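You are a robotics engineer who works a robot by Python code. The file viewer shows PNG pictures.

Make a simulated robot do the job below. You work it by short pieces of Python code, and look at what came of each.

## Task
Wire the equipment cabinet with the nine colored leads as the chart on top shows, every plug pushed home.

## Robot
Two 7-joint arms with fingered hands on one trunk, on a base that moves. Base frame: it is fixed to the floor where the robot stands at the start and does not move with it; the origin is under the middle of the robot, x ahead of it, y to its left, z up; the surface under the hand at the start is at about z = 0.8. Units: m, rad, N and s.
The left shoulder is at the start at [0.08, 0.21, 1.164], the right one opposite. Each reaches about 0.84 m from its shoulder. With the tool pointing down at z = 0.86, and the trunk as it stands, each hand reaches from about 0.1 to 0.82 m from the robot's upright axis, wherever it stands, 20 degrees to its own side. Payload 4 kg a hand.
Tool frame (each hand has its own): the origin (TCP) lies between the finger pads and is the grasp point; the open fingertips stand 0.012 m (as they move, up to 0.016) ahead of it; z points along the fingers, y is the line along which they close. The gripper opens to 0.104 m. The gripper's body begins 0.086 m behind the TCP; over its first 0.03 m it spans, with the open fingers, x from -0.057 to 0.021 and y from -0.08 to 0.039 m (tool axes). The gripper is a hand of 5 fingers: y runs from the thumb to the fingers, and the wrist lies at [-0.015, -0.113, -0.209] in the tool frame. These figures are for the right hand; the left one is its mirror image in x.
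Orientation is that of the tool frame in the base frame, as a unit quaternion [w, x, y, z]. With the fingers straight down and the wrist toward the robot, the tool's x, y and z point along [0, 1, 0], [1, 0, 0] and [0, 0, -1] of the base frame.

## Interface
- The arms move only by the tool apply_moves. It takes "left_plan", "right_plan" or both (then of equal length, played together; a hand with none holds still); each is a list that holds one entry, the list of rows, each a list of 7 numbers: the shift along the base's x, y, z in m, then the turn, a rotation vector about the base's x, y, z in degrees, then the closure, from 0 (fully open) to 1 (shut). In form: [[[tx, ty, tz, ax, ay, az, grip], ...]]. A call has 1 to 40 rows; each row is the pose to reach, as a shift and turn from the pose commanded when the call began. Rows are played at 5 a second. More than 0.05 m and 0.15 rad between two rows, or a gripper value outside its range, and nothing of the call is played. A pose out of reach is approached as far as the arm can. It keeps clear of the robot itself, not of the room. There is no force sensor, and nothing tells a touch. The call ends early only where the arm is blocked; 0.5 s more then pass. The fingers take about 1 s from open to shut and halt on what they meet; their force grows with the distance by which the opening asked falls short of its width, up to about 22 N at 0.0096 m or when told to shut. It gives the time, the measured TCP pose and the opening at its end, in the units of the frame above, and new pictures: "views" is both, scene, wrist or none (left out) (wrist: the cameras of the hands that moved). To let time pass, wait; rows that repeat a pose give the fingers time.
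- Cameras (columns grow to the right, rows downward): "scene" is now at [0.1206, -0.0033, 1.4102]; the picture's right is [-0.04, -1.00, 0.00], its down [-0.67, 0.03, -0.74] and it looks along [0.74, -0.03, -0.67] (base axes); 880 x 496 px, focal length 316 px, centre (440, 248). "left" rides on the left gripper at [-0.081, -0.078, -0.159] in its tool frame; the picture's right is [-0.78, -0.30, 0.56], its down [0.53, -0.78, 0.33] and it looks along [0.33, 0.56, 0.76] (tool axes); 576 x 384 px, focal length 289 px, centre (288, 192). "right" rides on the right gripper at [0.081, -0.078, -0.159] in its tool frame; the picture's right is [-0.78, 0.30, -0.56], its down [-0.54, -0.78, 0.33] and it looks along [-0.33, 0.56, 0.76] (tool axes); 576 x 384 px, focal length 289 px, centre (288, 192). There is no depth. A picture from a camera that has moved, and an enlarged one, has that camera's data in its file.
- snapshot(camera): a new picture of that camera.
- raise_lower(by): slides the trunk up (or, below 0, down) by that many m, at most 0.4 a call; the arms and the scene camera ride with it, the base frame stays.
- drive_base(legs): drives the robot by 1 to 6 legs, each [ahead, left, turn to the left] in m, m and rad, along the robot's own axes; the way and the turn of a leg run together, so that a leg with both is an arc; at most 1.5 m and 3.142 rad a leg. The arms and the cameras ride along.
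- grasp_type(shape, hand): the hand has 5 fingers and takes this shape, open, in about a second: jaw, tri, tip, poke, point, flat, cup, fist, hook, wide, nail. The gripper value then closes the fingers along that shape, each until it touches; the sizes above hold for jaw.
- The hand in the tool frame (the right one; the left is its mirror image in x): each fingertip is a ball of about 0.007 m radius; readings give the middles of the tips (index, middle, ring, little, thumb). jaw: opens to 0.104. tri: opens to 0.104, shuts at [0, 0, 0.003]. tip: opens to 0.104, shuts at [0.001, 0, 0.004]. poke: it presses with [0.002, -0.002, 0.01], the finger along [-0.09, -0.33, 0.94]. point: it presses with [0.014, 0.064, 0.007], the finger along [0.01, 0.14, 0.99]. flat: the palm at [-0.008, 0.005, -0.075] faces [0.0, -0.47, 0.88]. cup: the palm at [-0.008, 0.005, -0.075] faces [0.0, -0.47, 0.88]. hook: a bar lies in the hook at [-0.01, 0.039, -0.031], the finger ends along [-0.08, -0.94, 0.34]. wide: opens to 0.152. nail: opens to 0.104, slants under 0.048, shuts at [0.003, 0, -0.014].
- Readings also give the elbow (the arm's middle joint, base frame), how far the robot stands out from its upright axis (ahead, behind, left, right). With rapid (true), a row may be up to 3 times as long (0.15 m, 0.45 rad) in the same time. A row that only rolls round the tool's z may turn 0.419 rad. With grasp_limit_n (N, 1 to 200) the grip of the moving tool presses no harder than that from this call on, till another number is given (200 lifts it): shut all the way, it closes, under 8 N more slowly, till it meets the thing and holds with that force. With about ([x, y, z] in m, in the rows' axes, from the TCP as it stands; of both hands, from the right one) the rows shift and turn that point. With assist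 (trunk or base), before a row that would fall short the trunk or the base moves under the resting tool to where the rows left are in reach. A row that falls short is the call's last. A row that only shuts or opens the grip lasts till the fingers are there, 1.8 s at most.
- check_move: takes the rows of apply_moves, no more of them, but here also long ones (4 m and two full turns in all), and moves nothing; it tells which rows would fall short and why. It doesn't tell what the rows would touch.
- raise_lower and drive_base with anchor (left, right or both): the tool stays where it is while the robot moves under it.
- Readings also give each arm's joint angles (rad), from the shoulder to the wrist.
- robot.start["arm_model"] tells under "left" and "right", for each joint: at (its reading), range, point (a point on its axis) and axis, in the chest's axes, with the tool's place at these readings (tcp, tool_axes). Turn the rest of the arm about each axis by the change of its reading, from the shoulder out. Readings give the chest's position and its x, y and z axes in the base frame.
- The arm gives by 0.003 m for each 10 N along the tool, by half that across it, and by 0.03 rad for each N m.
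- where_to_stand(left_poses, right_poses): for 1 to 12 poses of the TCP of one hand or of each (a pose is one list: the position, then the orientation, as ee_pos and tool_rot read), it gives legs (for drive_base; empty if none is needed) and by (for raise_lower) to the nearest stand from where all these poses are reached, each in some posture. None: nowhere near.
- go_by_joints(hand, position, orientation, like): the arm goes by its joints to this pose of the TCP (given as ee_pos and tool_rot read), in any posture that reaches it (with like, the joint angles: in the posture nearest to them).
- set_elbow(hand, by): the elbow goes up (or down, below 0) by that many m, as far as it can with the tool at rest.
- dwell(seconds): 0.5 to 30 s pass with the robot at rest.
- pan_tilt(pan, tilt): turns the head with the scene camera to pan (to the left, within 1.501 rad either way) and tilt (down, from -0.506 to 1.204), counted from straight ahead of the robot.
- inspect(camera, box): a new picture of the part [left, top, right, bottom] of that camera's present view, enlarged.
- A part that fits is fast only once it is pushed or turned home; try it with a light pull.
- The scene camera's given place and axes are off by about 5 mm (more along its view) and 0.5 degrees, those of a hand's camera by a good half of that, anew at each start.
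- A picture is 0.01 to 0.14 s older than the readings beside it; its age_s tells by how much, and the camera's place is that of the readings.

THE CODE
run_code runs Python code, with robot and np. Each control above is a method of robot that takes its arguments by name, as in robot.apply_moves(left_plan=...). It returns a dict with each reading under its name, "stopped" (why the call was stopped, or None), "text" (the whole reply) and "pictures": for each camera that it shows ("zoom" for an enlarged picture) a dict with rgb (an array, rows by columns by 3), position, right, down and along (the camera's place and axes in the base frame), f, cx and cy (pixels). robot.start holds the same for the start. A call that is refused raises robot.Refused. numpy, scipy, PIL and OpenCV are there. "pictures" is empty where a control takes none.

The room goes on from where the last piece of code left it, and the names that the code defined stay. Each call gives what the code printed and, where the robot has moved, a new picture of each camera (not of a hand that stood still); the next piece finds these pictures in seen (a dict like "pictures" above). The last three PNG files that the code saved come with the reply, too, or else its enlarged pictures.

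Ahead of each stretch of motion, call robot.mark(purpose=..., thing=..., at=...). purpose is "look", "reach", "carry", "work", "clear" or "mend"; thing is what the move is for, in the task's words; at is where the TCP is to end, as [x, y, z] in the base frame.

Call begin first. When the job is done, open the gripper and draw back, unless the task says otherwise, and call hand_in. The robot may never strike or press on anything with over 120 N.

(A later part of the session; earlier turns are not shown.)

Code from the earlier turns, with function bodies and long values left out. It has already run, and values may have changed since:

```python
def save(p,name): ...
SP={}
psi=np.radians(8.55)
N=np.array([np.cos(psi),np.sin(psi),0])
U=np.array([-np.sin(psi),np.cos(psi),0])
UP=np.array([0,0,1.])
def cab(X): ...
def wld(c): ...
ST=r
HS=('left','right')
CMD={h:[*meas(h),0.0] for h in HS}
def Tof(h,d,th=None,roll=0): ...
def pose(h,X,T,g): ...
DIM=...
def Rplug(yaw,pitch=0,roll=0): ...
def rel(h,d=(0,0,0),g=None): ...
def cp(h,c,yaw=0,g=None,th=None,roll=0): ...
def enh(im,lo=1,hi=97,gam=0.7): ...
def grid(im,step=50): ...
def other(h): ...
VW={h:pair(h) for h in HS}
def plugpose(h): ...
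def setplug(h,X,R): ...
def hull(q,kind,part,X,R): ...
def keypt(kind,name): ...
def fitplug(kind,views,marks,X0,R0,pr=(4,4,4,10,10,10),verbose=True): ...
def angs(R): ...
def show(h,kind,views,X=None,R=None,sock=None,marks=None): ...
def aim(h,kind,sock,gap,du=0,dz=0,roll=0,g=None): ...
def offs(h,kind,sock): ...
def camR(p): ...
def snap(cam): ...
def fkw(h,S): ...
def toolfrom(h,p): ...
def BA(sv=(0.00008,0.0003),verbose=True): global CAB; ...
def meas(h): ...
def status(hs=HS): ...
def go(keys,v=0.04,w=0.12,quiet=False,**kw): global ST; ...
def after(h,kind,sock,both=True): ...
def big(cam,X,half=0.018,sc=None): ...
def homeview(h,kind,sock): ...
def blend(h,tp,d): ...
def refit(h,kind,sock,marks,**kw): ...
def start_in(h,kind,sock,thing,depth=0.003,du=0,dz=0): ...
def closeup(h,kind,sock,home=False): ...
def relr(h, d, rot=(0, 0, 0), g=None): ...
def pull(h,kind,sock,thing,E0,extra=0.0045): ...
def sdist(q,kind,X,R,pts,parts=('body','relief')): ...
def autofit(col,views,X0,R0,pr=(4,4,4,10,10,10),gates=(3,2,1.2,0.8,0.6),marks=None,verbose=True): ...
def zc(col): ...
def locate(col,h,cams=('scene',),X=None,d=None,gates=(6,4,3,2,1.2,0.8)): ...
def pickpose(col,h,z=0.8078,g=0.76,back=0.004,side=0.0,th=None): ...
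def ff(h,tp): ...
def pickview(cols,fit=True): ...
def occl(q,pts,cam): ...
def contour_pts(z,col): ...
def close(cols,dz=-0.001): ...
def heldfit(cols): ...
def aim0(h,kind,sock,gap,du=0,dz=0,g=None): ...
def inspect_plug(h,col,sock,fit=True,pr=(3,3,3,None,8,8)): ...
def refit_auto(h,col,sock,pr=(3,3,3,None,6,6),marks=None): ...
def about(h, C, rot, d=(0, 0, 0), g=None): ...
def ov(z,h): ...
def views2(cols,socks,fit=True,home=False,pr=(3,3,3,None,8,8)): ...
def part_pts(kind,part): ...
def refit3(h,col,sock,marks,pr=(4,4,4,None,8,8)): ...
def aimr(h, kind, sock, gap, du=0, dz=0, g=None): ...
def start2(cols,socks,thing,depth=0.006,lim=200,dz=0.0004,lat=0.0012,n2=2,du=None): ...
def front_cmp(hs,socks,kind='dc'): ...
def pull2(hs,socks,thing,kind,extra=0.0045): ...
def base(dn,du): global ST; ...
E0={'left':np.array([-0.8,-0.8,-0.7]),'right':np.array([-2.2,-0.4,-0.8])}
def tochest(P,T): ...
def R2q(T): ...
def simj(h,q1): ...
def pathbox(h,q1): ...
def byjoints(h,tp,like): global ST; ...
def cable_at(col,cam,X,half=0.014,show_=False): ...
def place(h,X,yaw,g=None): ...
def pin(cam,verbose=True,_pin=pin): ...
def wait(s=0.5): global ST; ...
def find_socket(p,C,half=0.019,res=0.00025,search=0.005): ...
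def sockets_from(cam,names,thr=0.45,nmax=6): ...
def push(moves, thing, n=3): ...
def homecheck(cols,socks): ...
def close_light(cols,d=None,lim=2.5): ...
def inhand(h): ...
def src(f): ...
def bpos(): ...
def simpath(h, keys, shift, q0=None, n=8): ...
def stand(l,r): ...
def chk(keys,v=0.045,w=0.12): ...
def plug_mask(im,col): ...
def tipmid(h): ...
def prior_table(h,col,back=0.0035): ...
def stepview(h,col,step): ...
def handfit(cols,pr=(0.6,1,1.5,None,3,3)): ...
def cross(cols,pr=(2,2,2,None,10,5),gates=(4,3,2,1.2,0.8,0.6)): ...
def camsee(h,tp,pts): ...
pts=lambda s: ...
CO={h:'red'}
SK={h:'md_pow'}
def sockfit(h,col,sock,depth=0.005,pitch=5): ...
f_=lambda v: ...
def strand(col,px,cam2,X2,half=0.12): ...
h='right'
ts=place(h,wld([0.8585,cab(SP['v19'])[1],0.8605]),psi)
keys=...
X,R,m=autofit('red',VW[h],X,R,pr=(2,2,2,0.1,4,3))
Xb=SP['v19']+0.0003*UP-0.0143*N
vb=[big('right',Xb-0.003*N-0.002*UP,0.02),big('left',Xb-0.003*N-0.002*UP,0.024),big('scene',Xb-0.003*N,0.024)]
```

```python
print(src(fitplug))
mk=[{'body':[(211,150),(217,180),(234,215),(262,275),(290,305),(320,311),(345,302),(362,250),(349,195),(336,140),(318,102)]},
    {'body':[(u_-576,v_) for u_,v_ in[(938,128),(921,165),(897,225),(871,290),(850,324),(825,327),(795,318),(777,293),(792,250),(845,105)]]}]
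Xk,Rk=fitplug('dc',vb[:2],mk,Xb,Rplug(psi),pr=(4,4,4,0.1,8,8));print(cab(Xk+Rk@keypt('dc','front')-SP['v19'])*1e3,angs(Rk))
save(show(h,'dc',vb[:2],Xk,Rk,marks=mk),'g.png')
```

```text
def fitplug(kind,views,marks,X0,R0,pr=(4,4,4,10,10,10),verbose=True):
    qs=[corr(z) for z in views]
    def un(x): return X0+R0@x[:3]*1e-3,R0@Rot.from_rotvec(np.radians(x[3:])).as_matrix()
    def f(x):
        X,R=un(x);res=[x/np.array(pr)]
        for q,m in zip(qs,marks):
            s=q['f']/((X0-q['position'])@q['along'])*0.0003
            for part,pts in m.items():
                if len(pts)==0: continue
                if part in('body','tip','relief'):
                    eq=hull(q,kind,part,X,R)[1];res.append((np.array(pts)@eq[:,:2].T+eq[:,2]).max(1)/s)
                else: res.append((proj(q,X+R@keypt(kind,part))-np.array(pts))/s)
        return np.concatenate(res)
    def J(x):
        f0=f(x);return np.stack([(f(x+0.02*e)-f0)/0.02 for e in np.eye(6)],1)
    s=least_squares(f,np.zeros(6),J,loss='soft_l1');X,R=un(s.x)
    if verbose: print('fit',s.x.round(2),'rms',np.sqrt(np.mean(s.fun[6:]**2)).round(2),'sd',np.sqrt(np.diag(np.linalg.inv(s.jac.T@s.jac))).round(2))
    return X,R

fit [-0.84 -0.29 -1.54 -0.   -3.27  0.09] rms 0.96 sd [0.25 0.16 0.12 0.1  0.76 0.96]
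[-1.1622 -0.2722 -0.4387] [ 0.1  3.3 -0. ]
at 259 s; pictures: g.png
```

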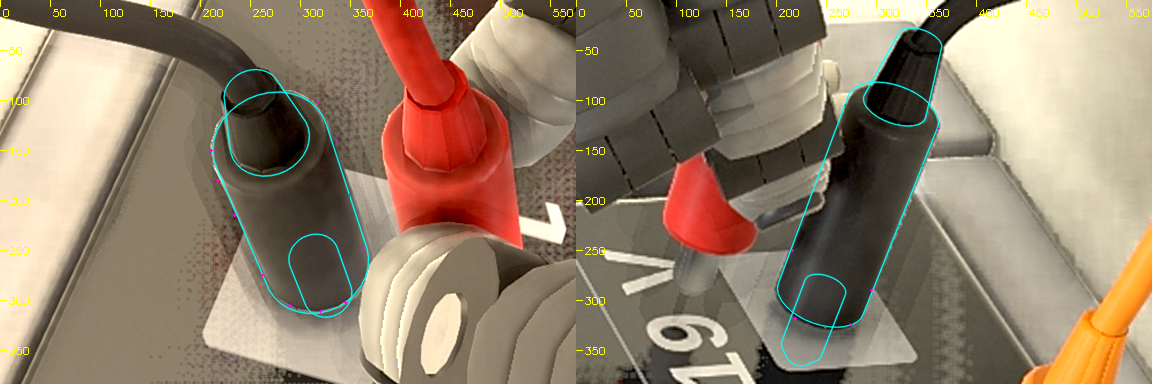

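```python
robot.mark(purpose='mend',thing='red lead',at=rel(h,(0.002,0.0006,-0.012))[0].tolist())
go([{h:rel(h,(0.0018,0.0006,-0.005)),'n':1},{h:rel(h,(0.0018,0.0006,-0.012)),'n':3}],quiet=True)
for c in HS: pin(c,False)
status([h]);X,R=plugpose(h);X=X+0.002*UP;VW[h]=[big(h,X,0.024),big('left',X,0.03)]
X,R,m=autofit('red',VW[h],X,R,pr=(2,2,2,0.1,5,3));setplug(h,X,R);inhand(h);print(cab(X-SP['v19'])*1e3,angs(R),ST['clock'])
save(np.vstack([show(h,'dc',VW[h],marks=m),show(h,'dc',VW[h],Xk,Rk)]),'g.png')
```

```text
right pinch [ 0.8571 -0.4961  0.8523] err mm [ 3.2 -6.   0.7] deg [ 0.   0.1 -0.2] w 0.0092 idx [ 0.5 11.3  3.8] th [ -1.4 -10.9   3.7]
red fit [-0.1  0.5 -0.9  0.  -5.9  2.9] n [65, 51] sd [0.2 0.1 0.1 0.1 0.6 1. ]
right behind centre 3.7  above pinch line -1.5  toward index 1.9  rel tilt 43.1
[-24.727   -0.5316   8.4525] [ 1.7  8.9 -0.3] 260.3
at 260 s; pictures: scene, right, g.png
```

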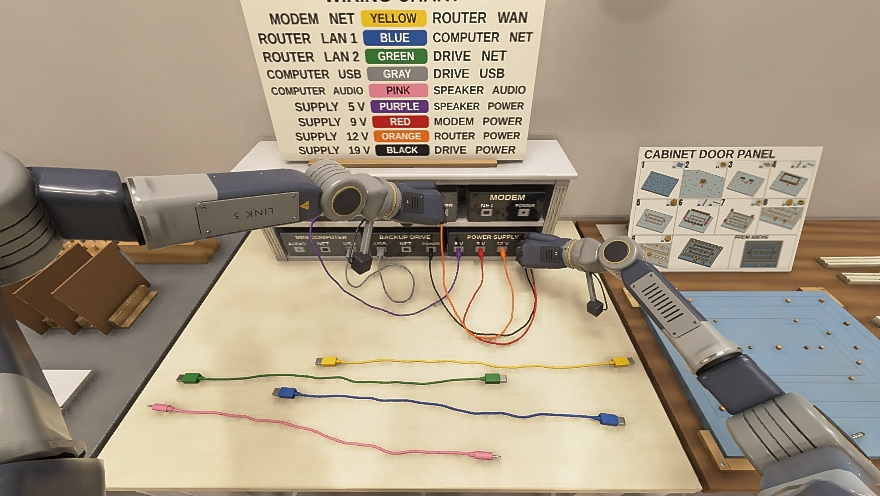

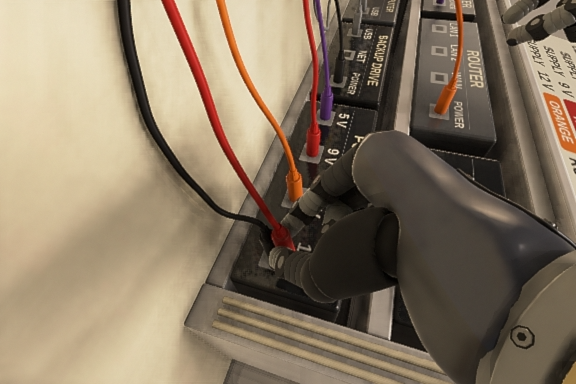

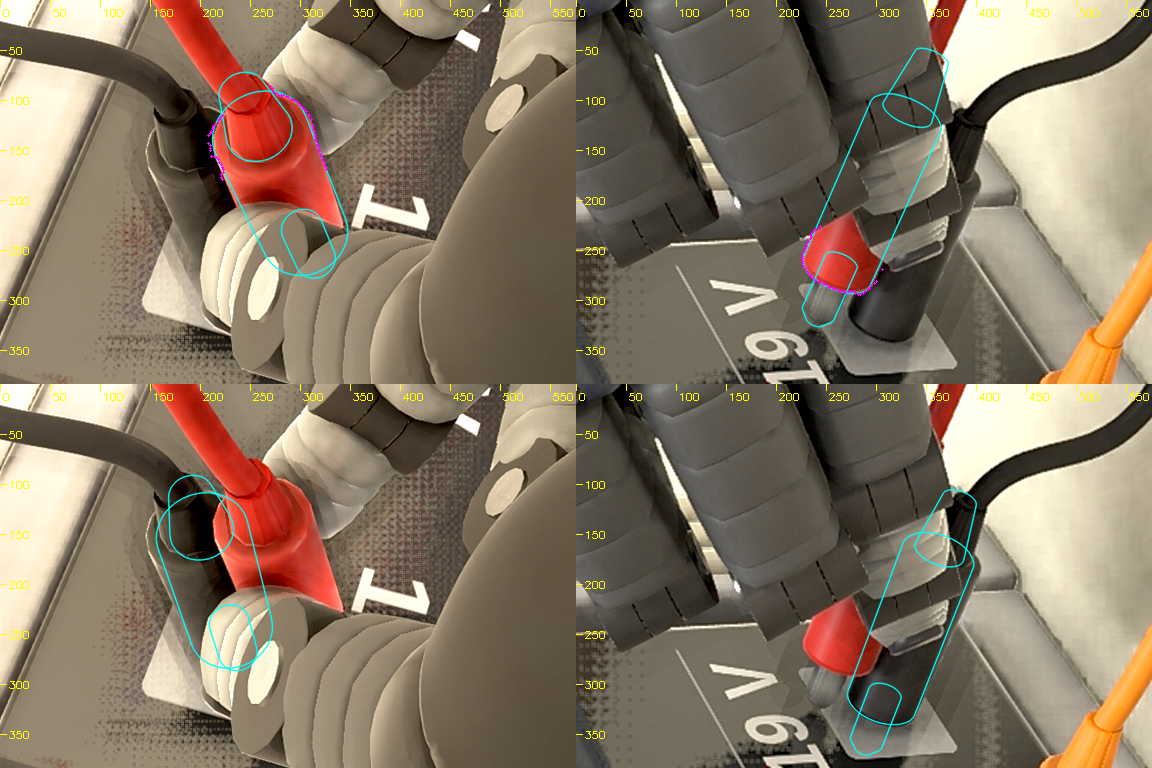

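```python
go([{h:rel(h,(0.0002,0,-0.0017)),'n':2}],quiet=True)
for c in HS: pin(c,False)
status([h]);X,R=plugpose(h);X=X+0.001*UP;VW[h]=[big(h,X,0.024),big('left',X,0.03)]
X,R,m=autofit('red',VW[h],X,R,pr=(2,2,2,0.1,5,3));setplug(h,X,R);inhand(h);print(cab(X-SP['v19'])*1e3,angs(R),ST['clock'])
save(np.vstack([show(h,'dc',VW[h],marks=m)]),'g.png')
```

```text
right pinch [ 0.8565 -0.4954  0.8505] err mm [ 2.4 -5.3  0.6] deg [ 0.   0.  -0.3] w 0.009 idx [ 0.5 11.3  3.8] th [ -1.4 -10.9   3.7]
red fit [ 0.1  0.1 -0.3  0.  -3.4  0.8] n [65, 55] sd [0.1 0.1 0.1 0.1 0.6 0.8]
right behind centre 4.0  above pinch line -1.0  toward index 2.0  rel tilt 39.7
[-25.1142   0.2807   7.4076] [ 2.4 12.3 -0.4] 261.1
at 261 s; pictures: scene, g.png
```

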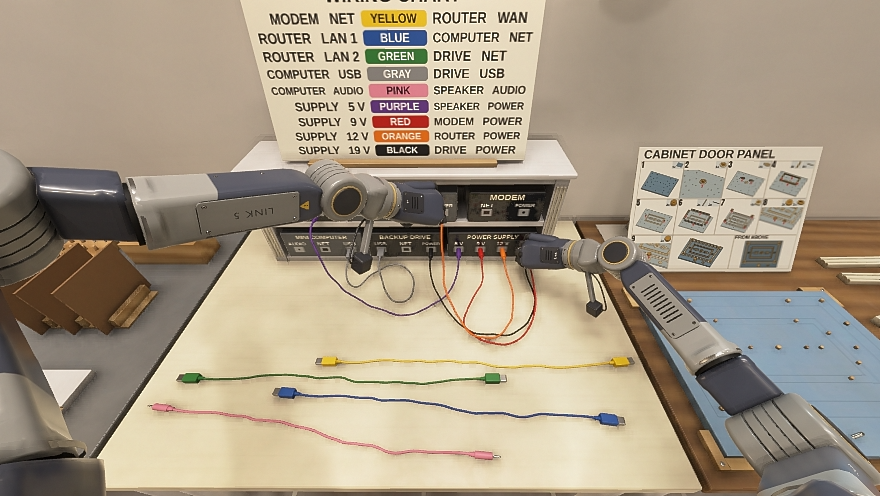

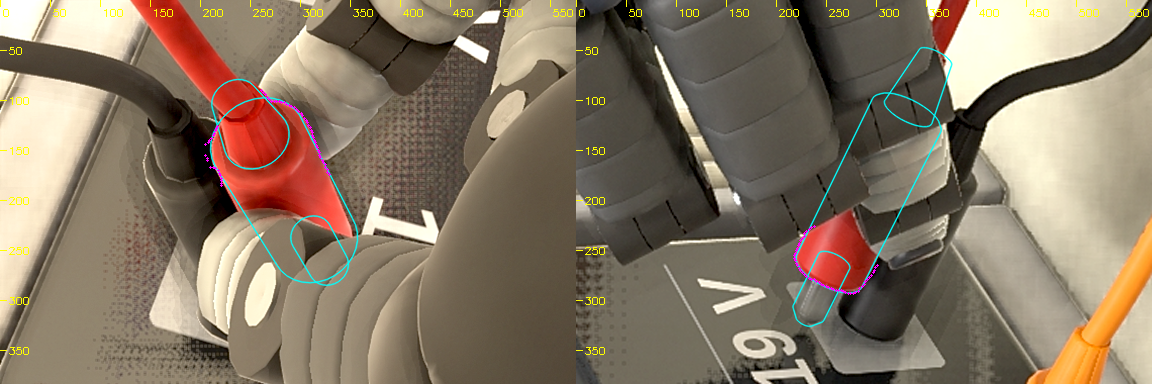

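```python
E0[h]=np.array([4.3,-5.6,-2.0])
tr=aimr(h,'dc','md_pow',0.005,dz=0.0006)
keys=[{h:rel(h,(-0.008,0.001,0.018)),'n':1.3},{h:blend(h,tr,(-0.014,-0.004,-0.03)),'n':1.7},{h:tr,'n':2}]
print(chk(keys,0.04))
robot.mark(purpose='carry',thing='red lead',at=tr[0].tolist())
go(keys,v=0.04,quiet=True);print(ST[h+'_joint angles'])
views2(CO,SK);inhand(h)
```

```text
OK
[0.759, 1.299, -1.237, 1.201, 1.632, -0.96, -1.497]
right pinch [ 0.8533 -0.4755  0.9617] err mm [ 4.  -5.7 -1.1] deg [ 0.2  0.2 -0.2] w 0.0099 idx [ 0.5 11.3  3.8] th [  0.  -10.3   3.1]
red fit [-1.  -0.7 -1.   0.   3.7 -2.6] n [79, 91] sd [0.2 0.2 0.1 0.1 0.6 0.9]
right end-socket mm [-6.4 -1.9 -1.1] angles [-2.8 -4.   0. ]
in hand [ 3.   1.2 -2. ]
clock 262.7
right behind centre 3.0  above pinch line -1.8  toward index 1.4  rel tilt 43.5
at 263 s; pictures: scene, right, g.png
```

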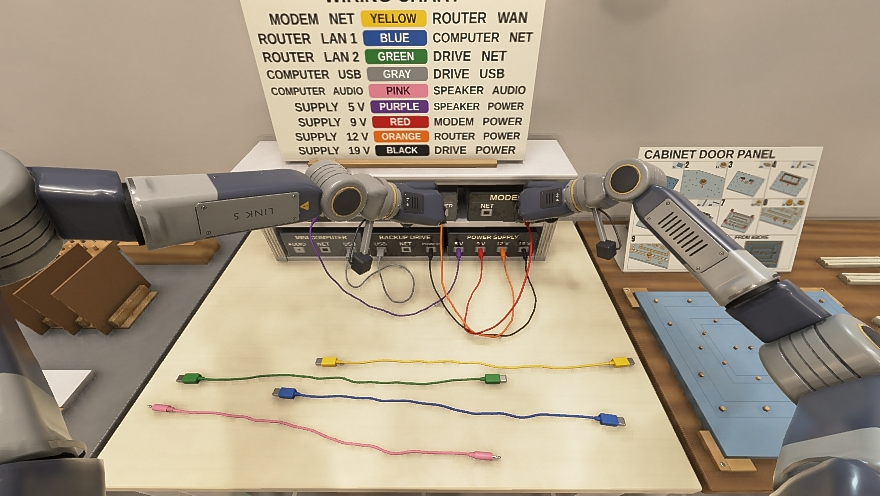

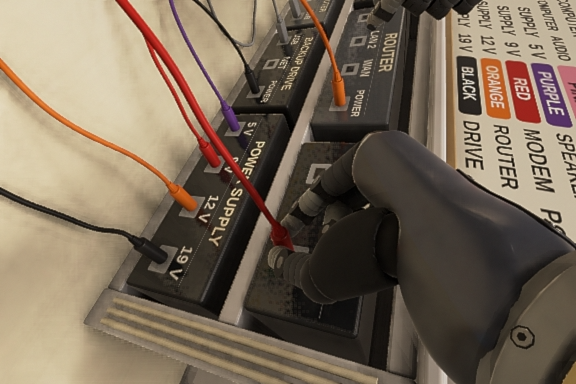

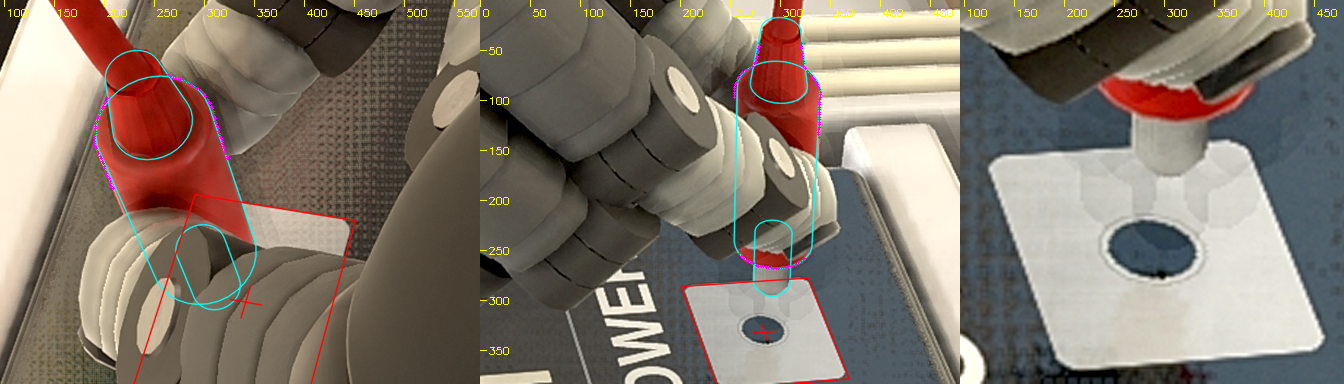

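```python
start2(CO,SK,'red lead',depth=0.004,lat=0.0008,dz=0.0006,lim=5,n2=1)
views2(CO,SK);inhand(h)
```

```text
right pinch [ 0.8621 -0.475   0.9616] err mm [ 2.5 -5.1 -1. ] deg [ 0.1  0.2 -0.2] w 0.0099 idx [ 0.5 11.3  3.8] th [  0.  -10.3   3.1]
red fit [-1.1  0.2 -0.3  0.   0.2  1.2] n [83, 95] sd [0.2 0.2 0.1 0.1 0.6 1. ]
right end-socket mm [1.4 0.5 0.3] angles [ 1.1 -0.2 -0.1]
in hand [ 1.9  1.6 -2.1]
clock 264.2
right behind centre 2.0  above pinch line -2.1  toward index 1.5  rel tilt 43.7
at 264 s; pictures: scene, right, g.png
```

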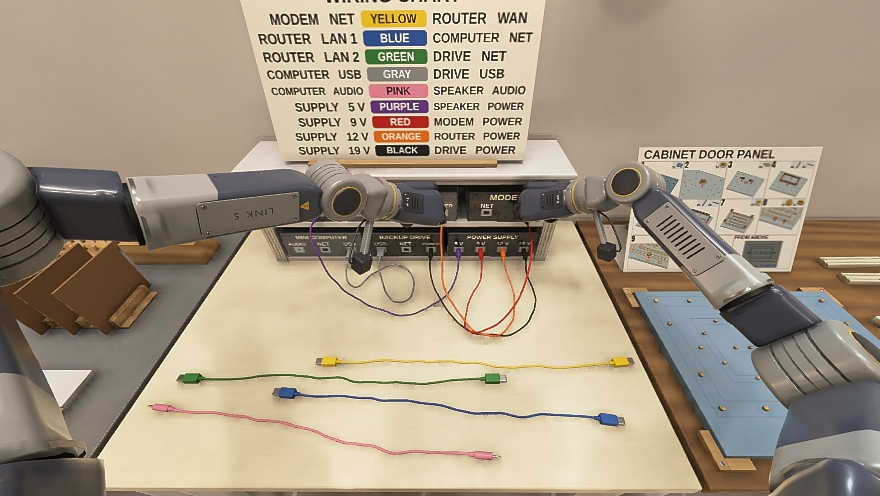

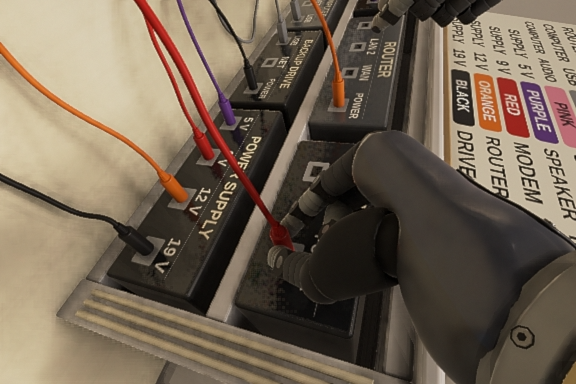

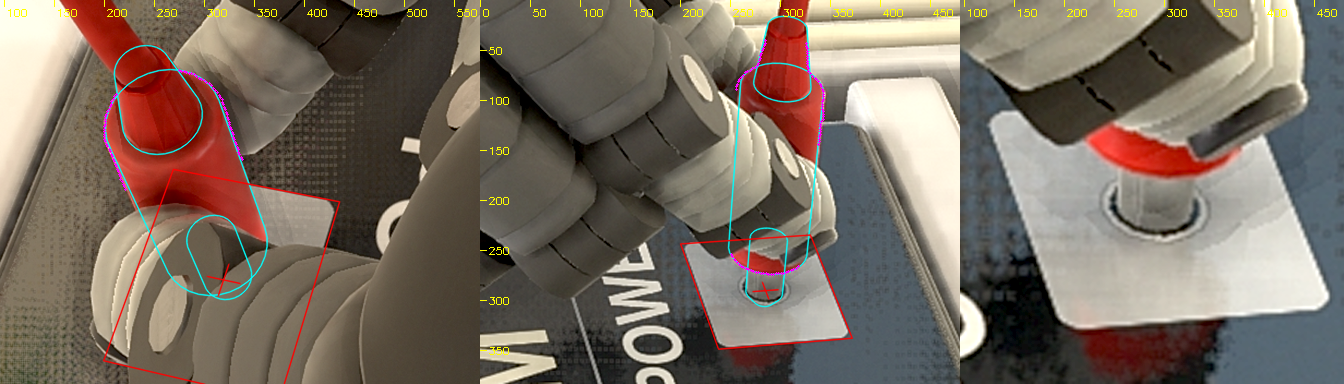

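```python
keys=[{h:rel(h,(0.004,-0.0006,-0.0002)),'n':1},{h:rel(h,(0.0148,-0.003,-0.0008)),'n':2}]
robot.mark(purpose='work',thing='red lead',at=keys[-1][h][0].tolist())
go(keys,quiet=True,grasp_limit_n=200)
for c in HS: pin(c,False)
status([h]);X,R=sockfit(h,'red','md_pow',depth=0.008,pitch=2);save(front_cmp([h],SK,'dc'),'a.png')
```

```text
right pinch [ 0.8696 -0.4751  0.963 ] err mm [-4.8 -2.2  1.2] deg [0.1 0.5 0.2] w 0.0062 idx [ 1.5 10.1  4.7] th [ 3.3 -7.8  3.1]
red fit [-3.   1.  -1.3  0.  -3.6 -1.6] n [82, 85] sd [0.2 0.2 0.1 0.1 0.6 1. ]
right end-socket mm [4.9 0.3 0.7] angles [-1.6  5.6  0.1]
right behind centre -2.5  above pinch line -5.1  toward index 2.5  rel tilt 37.6
[ 0.8677 -0.4725  0.9576]
at 265 s; pictures: scene, right, g.png, a.png
```

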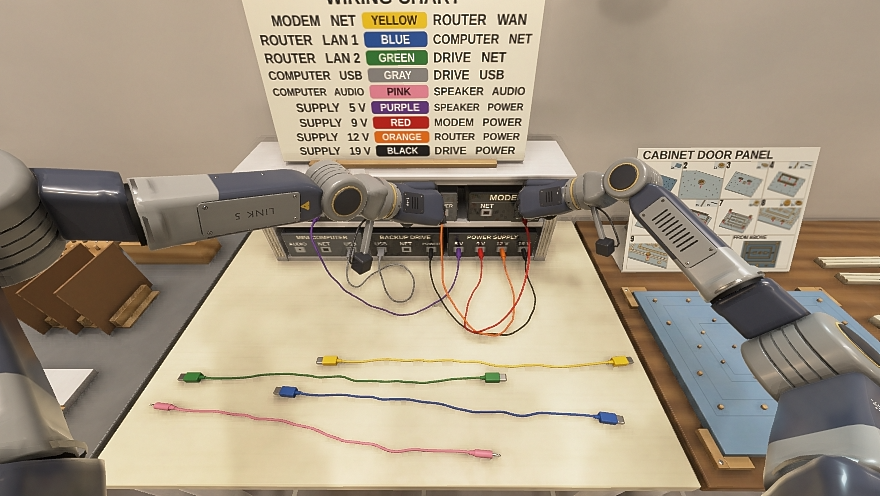

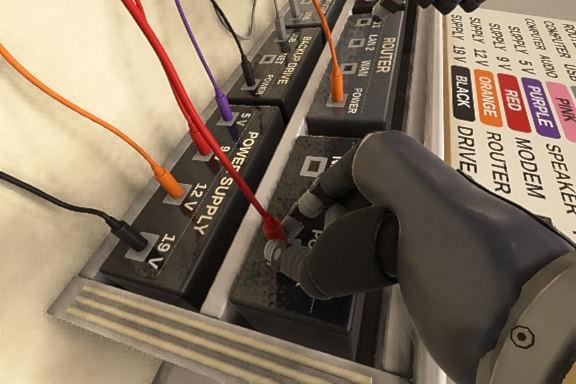

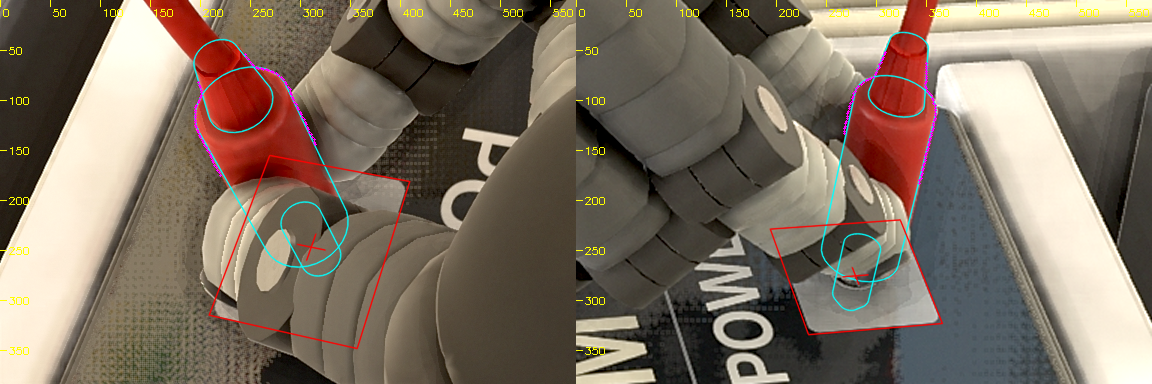

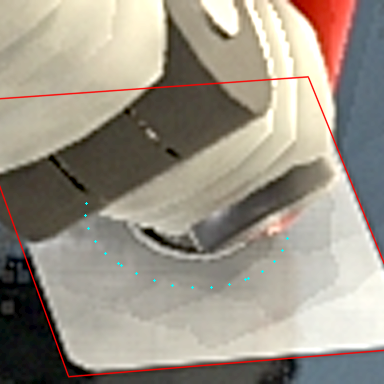

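```python
Xp,Rp=X.copy(),R.copy();E0[h]=np.array([3.5,-5.3,-1.0])
G=Xp-0.0052*Rp[:,0]-0.0003*UP-0.0003*U
tp=ff(h,pose(h,G,Tof(h,psi,50),0.79))
robot.mark(purpose='mend',thing='red lead',at=tp[0].tolist())
go([{h:rel(h,(-0.008,0.002,0),0.80),'n':1.5},{h:tp,'n':2.5}],quiet=True)
for c in HS: pin(c,False)
status([h]);X,R=sockfit(h,'red','md_pow',depth=0.005,pitch=6)
```

```text
right pinch [ 0.8632 -0.4731  0.9564] err mm [ 4.2 -5.8 -1.4] deg [-0.   0.1 -0.2] w 0.0253 idx [ 0.6 18.4  3. ] th [  1.4 -19.9   2.8]
red fit [-0.5  0.6 -0.  -0.   0.8 -1.1] n [98, 58] sd [0.2 0.2 0.2 0.1 0.6 1.1]
right end-socket mm [4.5 0.2 0.5] angles [-1.1  5.2  0.1]
right behind centre 4.1  above pinch line 0.8  toward index 0.4  rel tilt 44.7
[ 0.8672 -0.4728  0.9576]
at 266 s; pictures: scene, right, g.png
```

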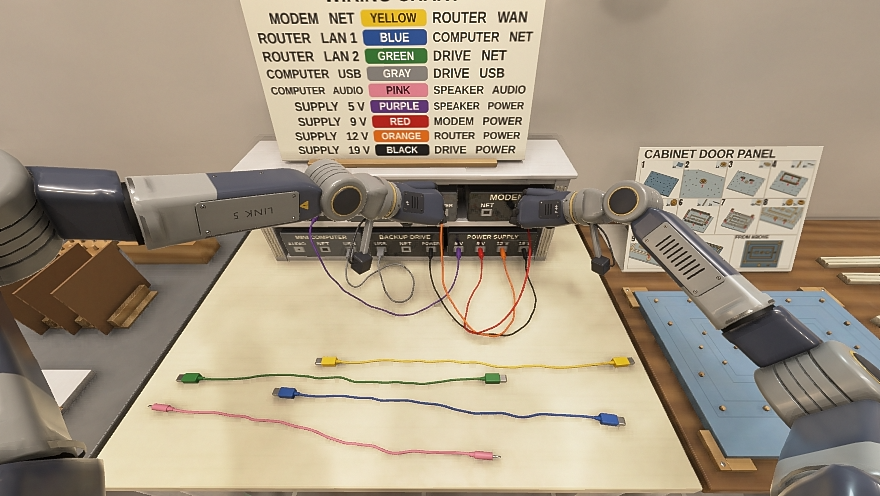

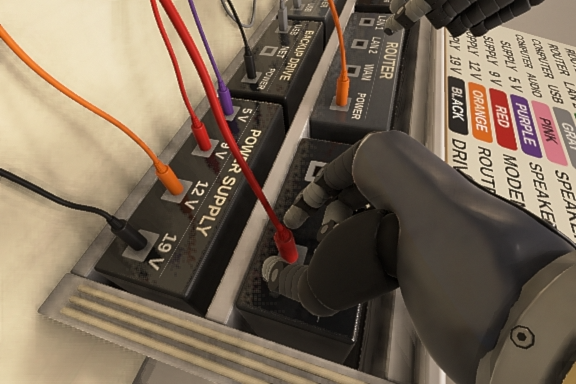

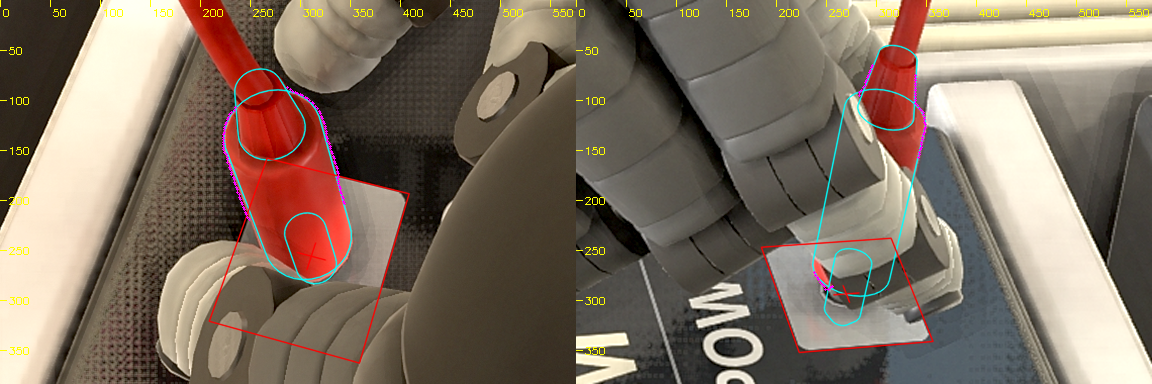

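```python
a=(-0.001,0.0,0.0008)
keys=[{h:rel(h,a,0.83),'n':1},{h:rel(h,a,1.0),'n':1},{h:rel(h,(0.002,-0.0006,0.0024),1.0),'n':1},{h:rel(h,(0.013,-0.003,0.0024),1.0),'n':3}]
robot.mark(purpose='work',thing='red lead',at=keys[-1][h][0].tolist())
go(keys,grasp_limit_n=200,quiet=True)
for c in HS: pin(c,False)
status([h]);setplug(h,SP['md_pow']+0.0003*UP-0.0145*N,Rplug(psi))
homecheck(CO,SK);inhand(h)
```

```text
right pinch [ 0.8678 -0.4731  0.9581] err mm [-4.2 -2.8 -2. ] deg [-0.   0.5  0.2] w 0.0086 idx [0.6 8.8 3.5] th [  2.3 -10.9   1.5]
red fit [ 0.1  0.8 -0.2 -0.  -1.9  0.6] n [48, 86] sd [0.2 0.2 0.1 0.1 0.4 1.1]
right end-socket mm [8.6 1.  0.9] angles [ 0.6  1.9 -0. ]
in hand [3.4 0.5 1.1]
right behind centre 3.5  above pinch line 1.0  toward index 0.4  rel tilt 47.5
at 269 s; pictures: scene, right, g.png
```

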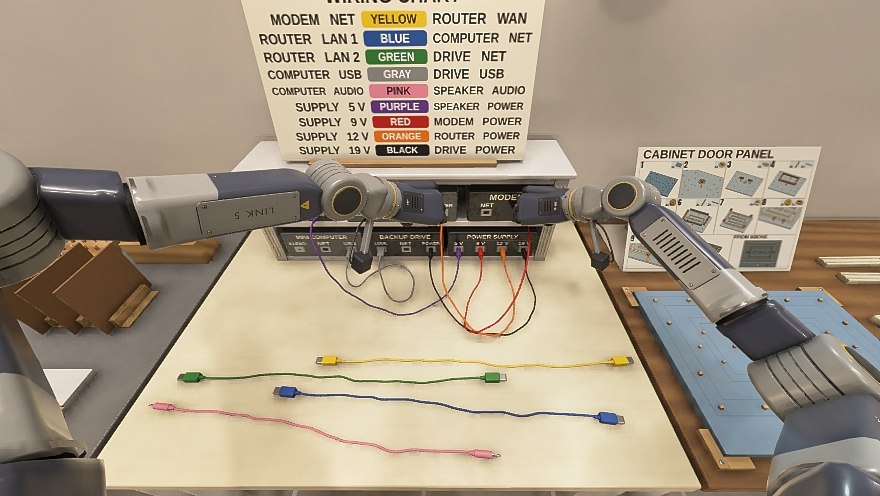

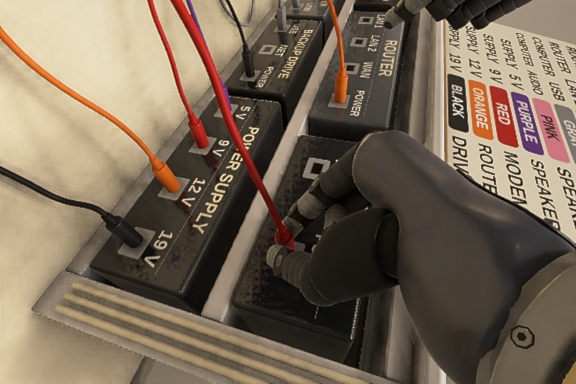

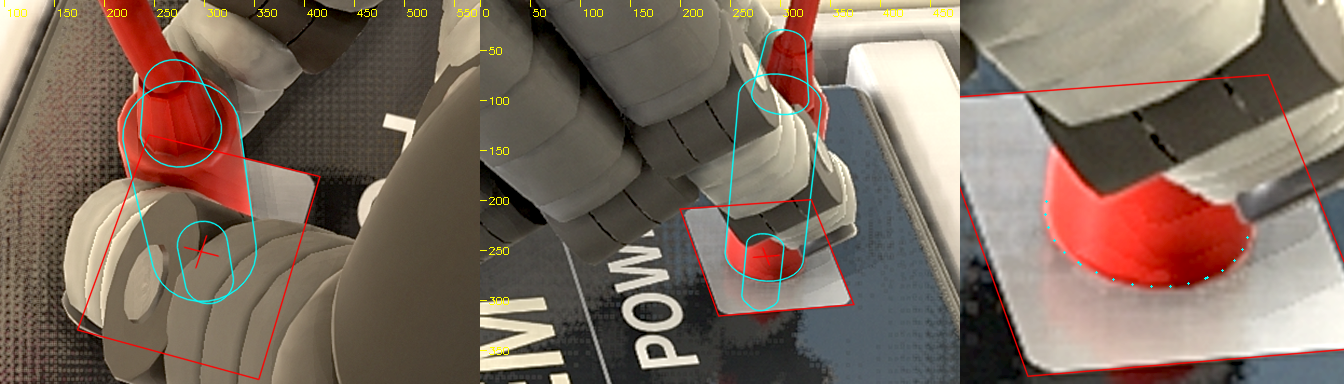

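```python
pull2([h],SK,'red lead','dc')
homecheck(CO,SK);inhand(h)
```

```text
right pinch [ 0.8655 -0.4733  0.9584] err mm [ 5.7 -5.4 -1.8] deg [ 0.   0.1 -0.2] w 0.0071 idx [0.6 8.9 4.3] th [  0.6 -10.9   2.2]
red fit [2.  0.1 0.2 0.  1.9 1.4] n [47, 79] sd [0.3 0.2 0.1 0.1 0.4 1.4]
right end-socket mm [8.4 1.4 0.8] angles [ 1.6  0.5 -0. ]
in hand [5.4 0.6 1.3]
right behind centre 5.5  above pinch line 1.3  toward index 0.4  rel tilt 49.4
at 270 s; pictures: scene, left, g.png
```

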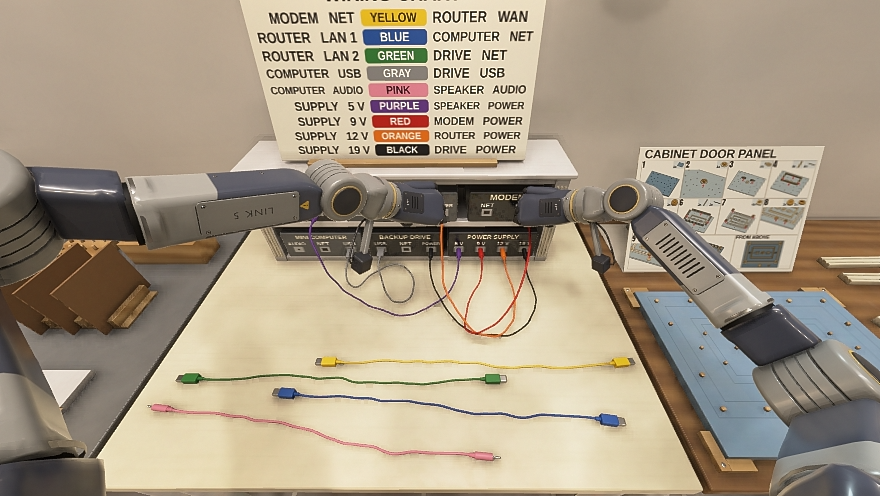

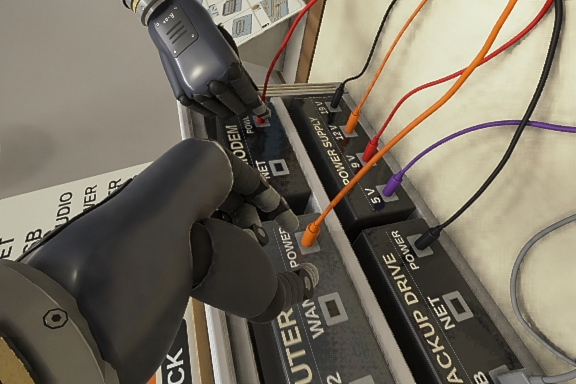

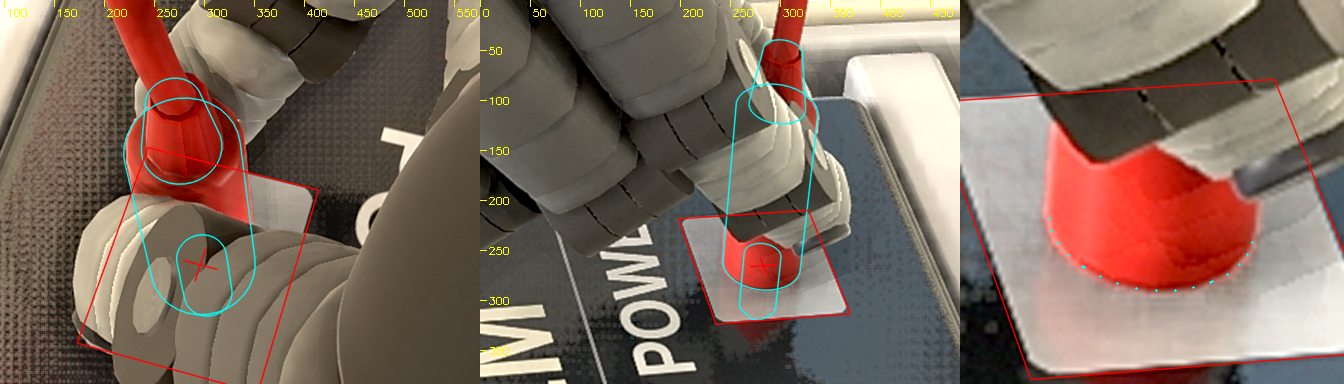

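```python
Xb=SP['v19']+0.0003*UP-0.0143*N
vb=[big('right',Xb-0.003*N-0.002*UP,0.024),big('left',Xb-0.003*N-0.002*UP,0.024)]
save(np.hstack([grid(show(h,'dc',[v],Xk,Rk,sock='v19')) for v in vb[:2]]),'g.png')
T_=Tof(h,psi,45,35);print(cab(T_@np.array([-0.015,-0.113,-0.209])),cab(T_@np.array([0.081,-0.078,-0.159])))
```

```text
[-0.1372 -0.1834  0.0649] [-0.1697 -0.0955  0.0004]
at 270 s; pictures: g.png
```

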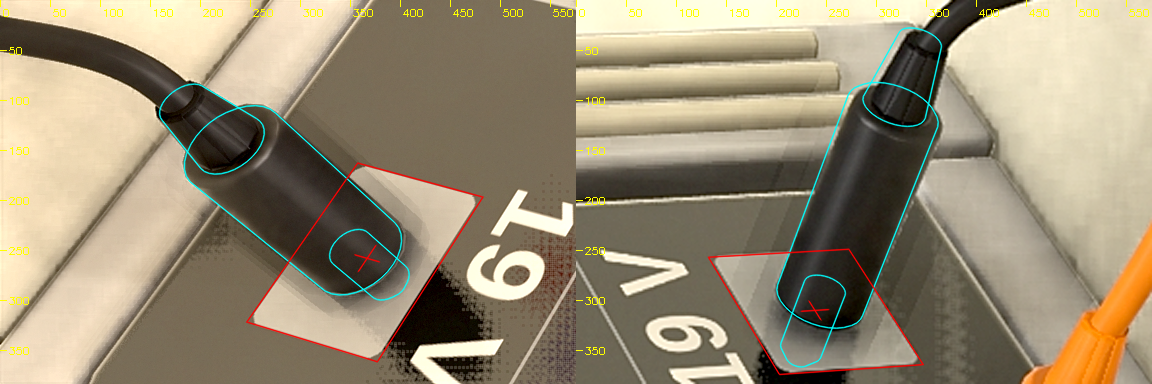

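```python
E0[h]=np.array([3.0,-5.2,-1.0])
Gk=Xk-0.0048*Rk[:,0]
tk=ff(h,pose(h,Gk,Tof(h,psi,47,32),0.77))
zt=tk[1][:,2]
app=(tk[0]-0.018*zt,tk[1],0.77)
keys=[{h:rel(h,(-0.02,-0.004,0.03),0.74),'n':2},{h:cp(h,(0.812,-0.535,0.955),0,0.76,48,14)},{h:cp(h,(0.815,-0.53,0.885),0,0.77,47,29)},{h:app}]
print(chk(keys),simpath(h,[k[h] for k in keys],(0,0)))
robot.mark(purpose='clear',thing='red lead',at=keys[0][h][0].tolist())
go([{h:rel(h,(0.0015,0,0),0.74)}],quiet=True)
robot.mark(purpose='mend',thing='black lead',at=app[0].tolist())
go(keys,v=0.035,quiet=True);print(ST[h+'_joint angles'])
for c in HS: pin(c)
status([h])
z1=front_cmp([h],SK,'dc');z2=show(h,'dc',[big('left',SP['md_pow']-0.014*N,0.026)],SP['md_pow']+0.0003*UP-0.0143*N,Rplug(psi),sock='md_pow')
vb=[big('right',Xk,0.024),big('left',Xk,0.03)]
im=show(h,'dc',vb,Xk,Rk,sock='v19')
save(np.hstack([z1,z2]),'a.png');save(im,'g.png')
```

```text
OK (array([ 0.76,  0.83, -0.94,  0.84,  2.12, -1.03, -2.31]), np.float64(0.0), np.float64(0.69))
[0.754, 0.85, -0.937, 0.81, 2.136, -1.037, -2.318]
pin left120 6 [ 0.1  0.5  1.8 -0.5 -0.3 -0.1] rms 0.18
pin right120 6 [-1.   0.7 -0.7 -0.  -0.6  0.5] rms 0.2
right pinch [ 0.8545 -0.5004  0.8511] err mm [ 5.  -5.2 -1.6] deg [-0.2  0.2 -0.2] w 0.0243 idx [-0.3 19.6  4.2] th [  0.1 -21.7   3. ]
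at 273 s; pictures: scene, right, a.png, g.png
```

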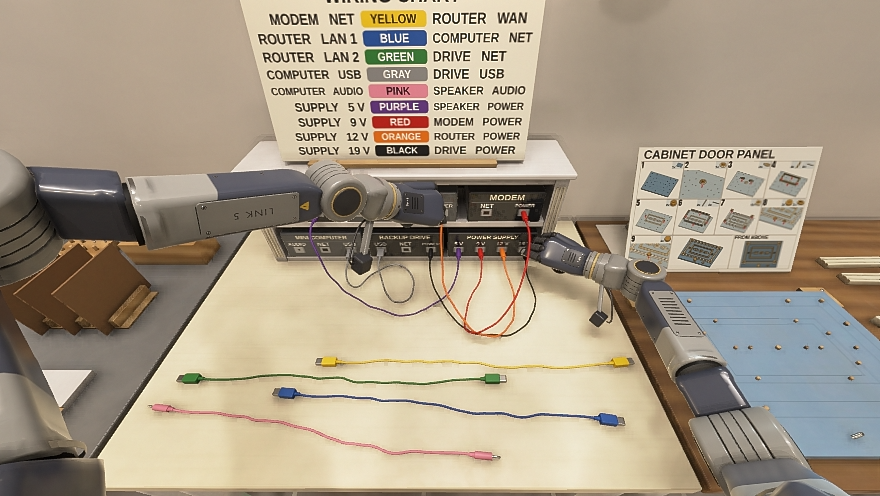

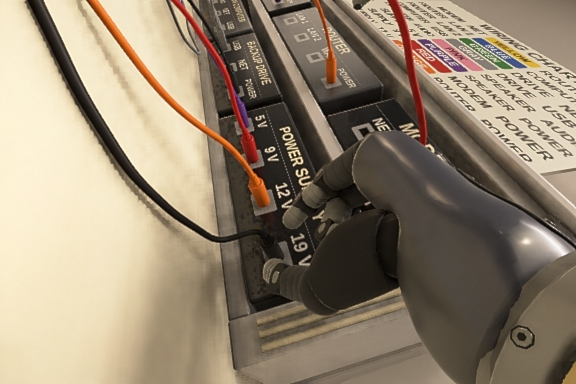

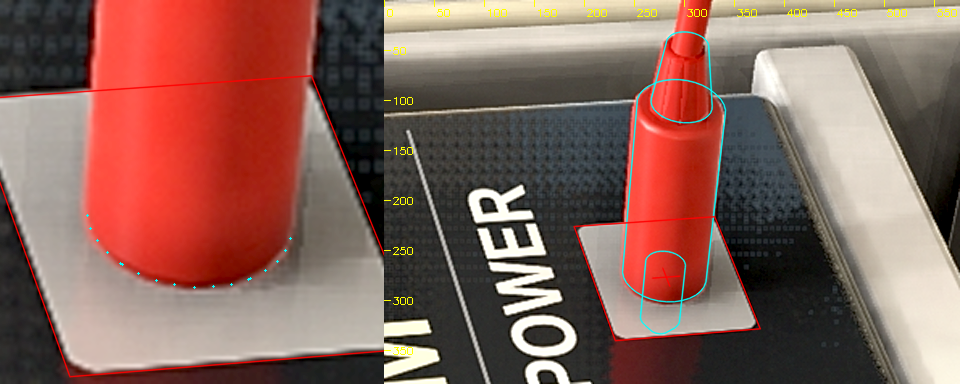

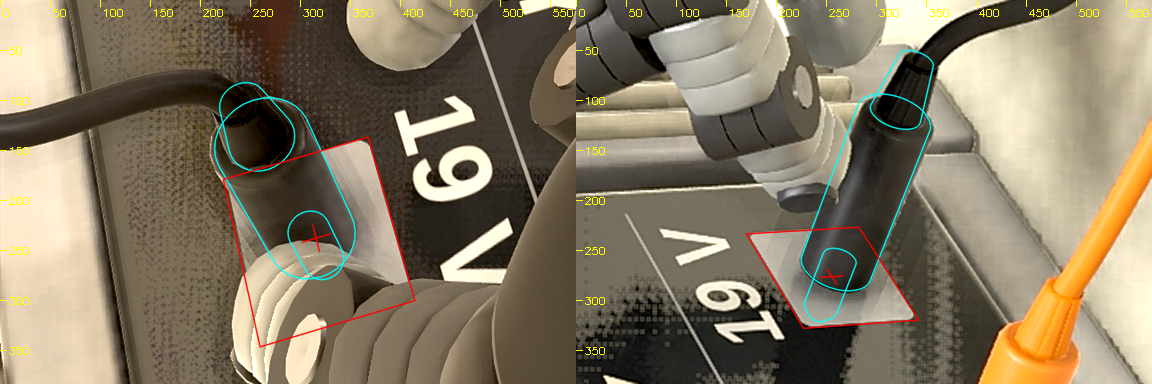

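```python
E0[h]=np.array([4.6,-5.2,-1.4])
tk=ff(h,pose(h,Gk-0.0002*UP,Tof(h,psi,47,32),0.79))
robot.mark(purpose='mend',thing='black lead',at=tk[0].tolist())
go([{h:tk,'n':2}],quiet=True)
for c in HS: pin(c,False)
status([h]);setplug(h,Xk-0.0002*UP,Rk);inhand(h)
vb=[big('right',Xk,0.02),big('left',Xk,0.03)]
save(grid(show(h,'dc',vb,Xk,Rk,sock='v19')),'g.png')
```

```text
right pinch [ 0.8659 -0.4941  0.841 ] err mm [ 4.8 -5.4 -1.6] deg [-0.2  0.3 -0.1] w 0.0216 idx [ 0.1 17.9  4.5] th [ -0.5 -18.5   3.2]
right behind centre 4.6  above pinch line 0.0  toward index 0.3  rel tilt 44.1
at 274 s; pictures: scene, right, g.png
```

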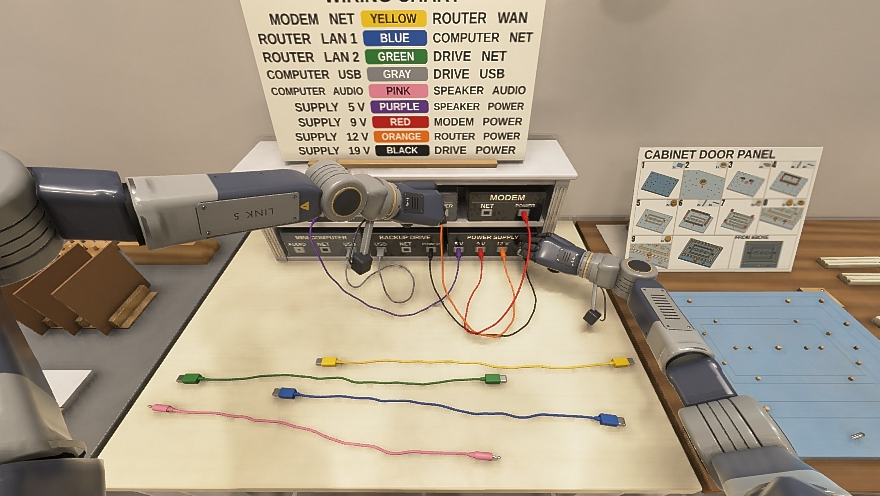

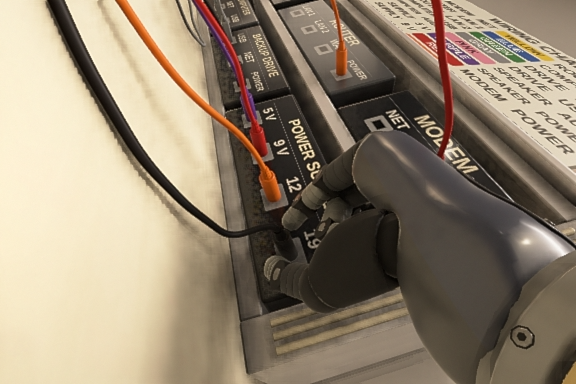

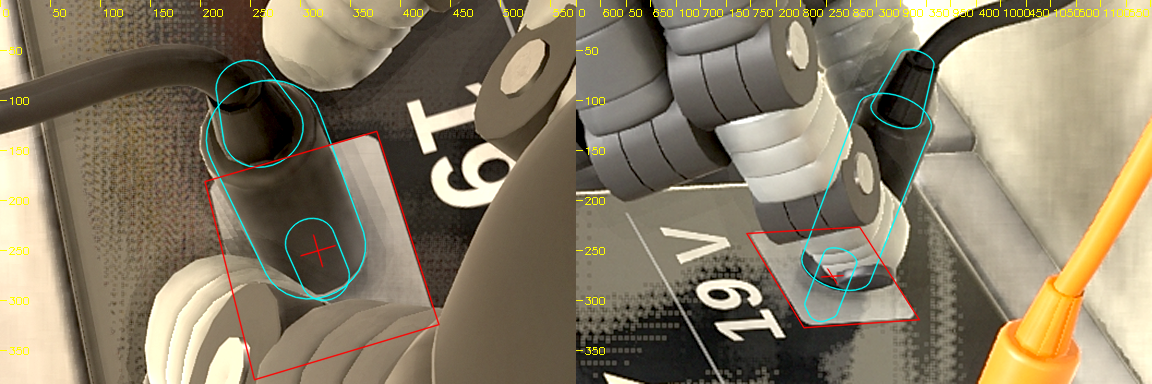

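```python
a=(0,0.0,-0.0002)
keys=[{h:rel(h,a,1.0),'n':1},{h:rel(h,(0.002,-0.0002,0.0016),1.0),'n':1},{h:rel(h,(0.0105,-0.0024,0.0006),1.0),'n':2}]
robot.mark(purpose='work',thing='black lead',at=keys[-1][h][0].tolist())
go(keys,grasp_limit_n=200,quiet=True)
for c in HS: pin(c,False)
status([h]);SK={h:'v19'};CO={h:'black'}
def seatview(h,sock,kind,fc=True):
    Xb=SP[sock]+0.0003*UP-(DIM[kind]['L']/2+0.0003)*N;vb=[big(h,Xb,0.02),big(other(h),Xb,0.026)]
    return np.hstack([show(h,kind,vb,Xb,Rplug(psi),sock=sock)[:,96:1056],front_cmp([h],{h:sock},kind)])
save(seatview(h,'v19','dc'),'g.png')
```

```text
right pinch [ 0.8697 -0.4939  0.8417] err mm [-1.9 -2.9 -1.5] deg [-0.1  0.5  0.4] w 0.0066 idx [1.1 9.9 4.1] th [  2.2 -10.4   1.9]
at 276 s; pictures: scene, right, g.png
```

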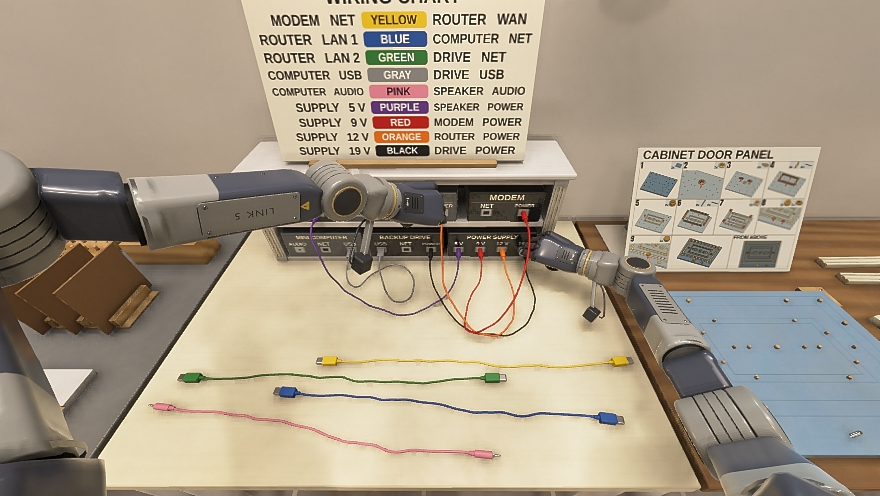

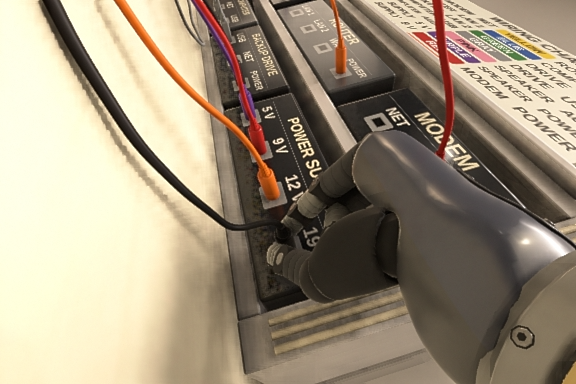

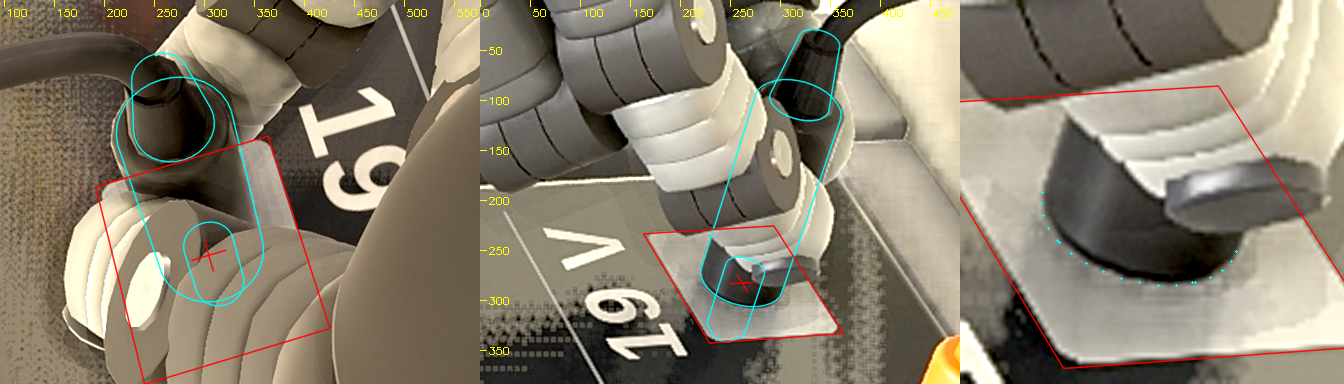

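```python
robot.mark(purpose='work',thing='black lead',at=rel(h,(0.002,0,0))[0].tolist())
go([{h:rel(h,(0.0022,-0.0002,0.0008)),'n':1}],quiet=True)
for c in HS: pin(c,False)
status([h]);a_=seatview(h,'v19','dc')
pull2([h],SK,'black lead','dc')
save(np.vstack([a_,seatview(h,'v19','dc')]),'g.png')
```

```text
right pinch [ 0.87   -0.4942  0.842 ] err mm [-3.8 -3.  -2. ] deg [-0.1  0.6  0.5] w 0.0067 idx [ 1.7 10.1  3.8] th [  2.2 -10.4   1.9]
right pinch [ 0.8678 -0.4936  0.8414] err mm [ 6.9 -4.5 -2.5] deg [-0.2  0.2 -0.3] w 0.0066 idx [ 1.1 10.5  3.9] th [  0.4 -11.1   2.2]
at 277 s; pictures: scene, g.png
```

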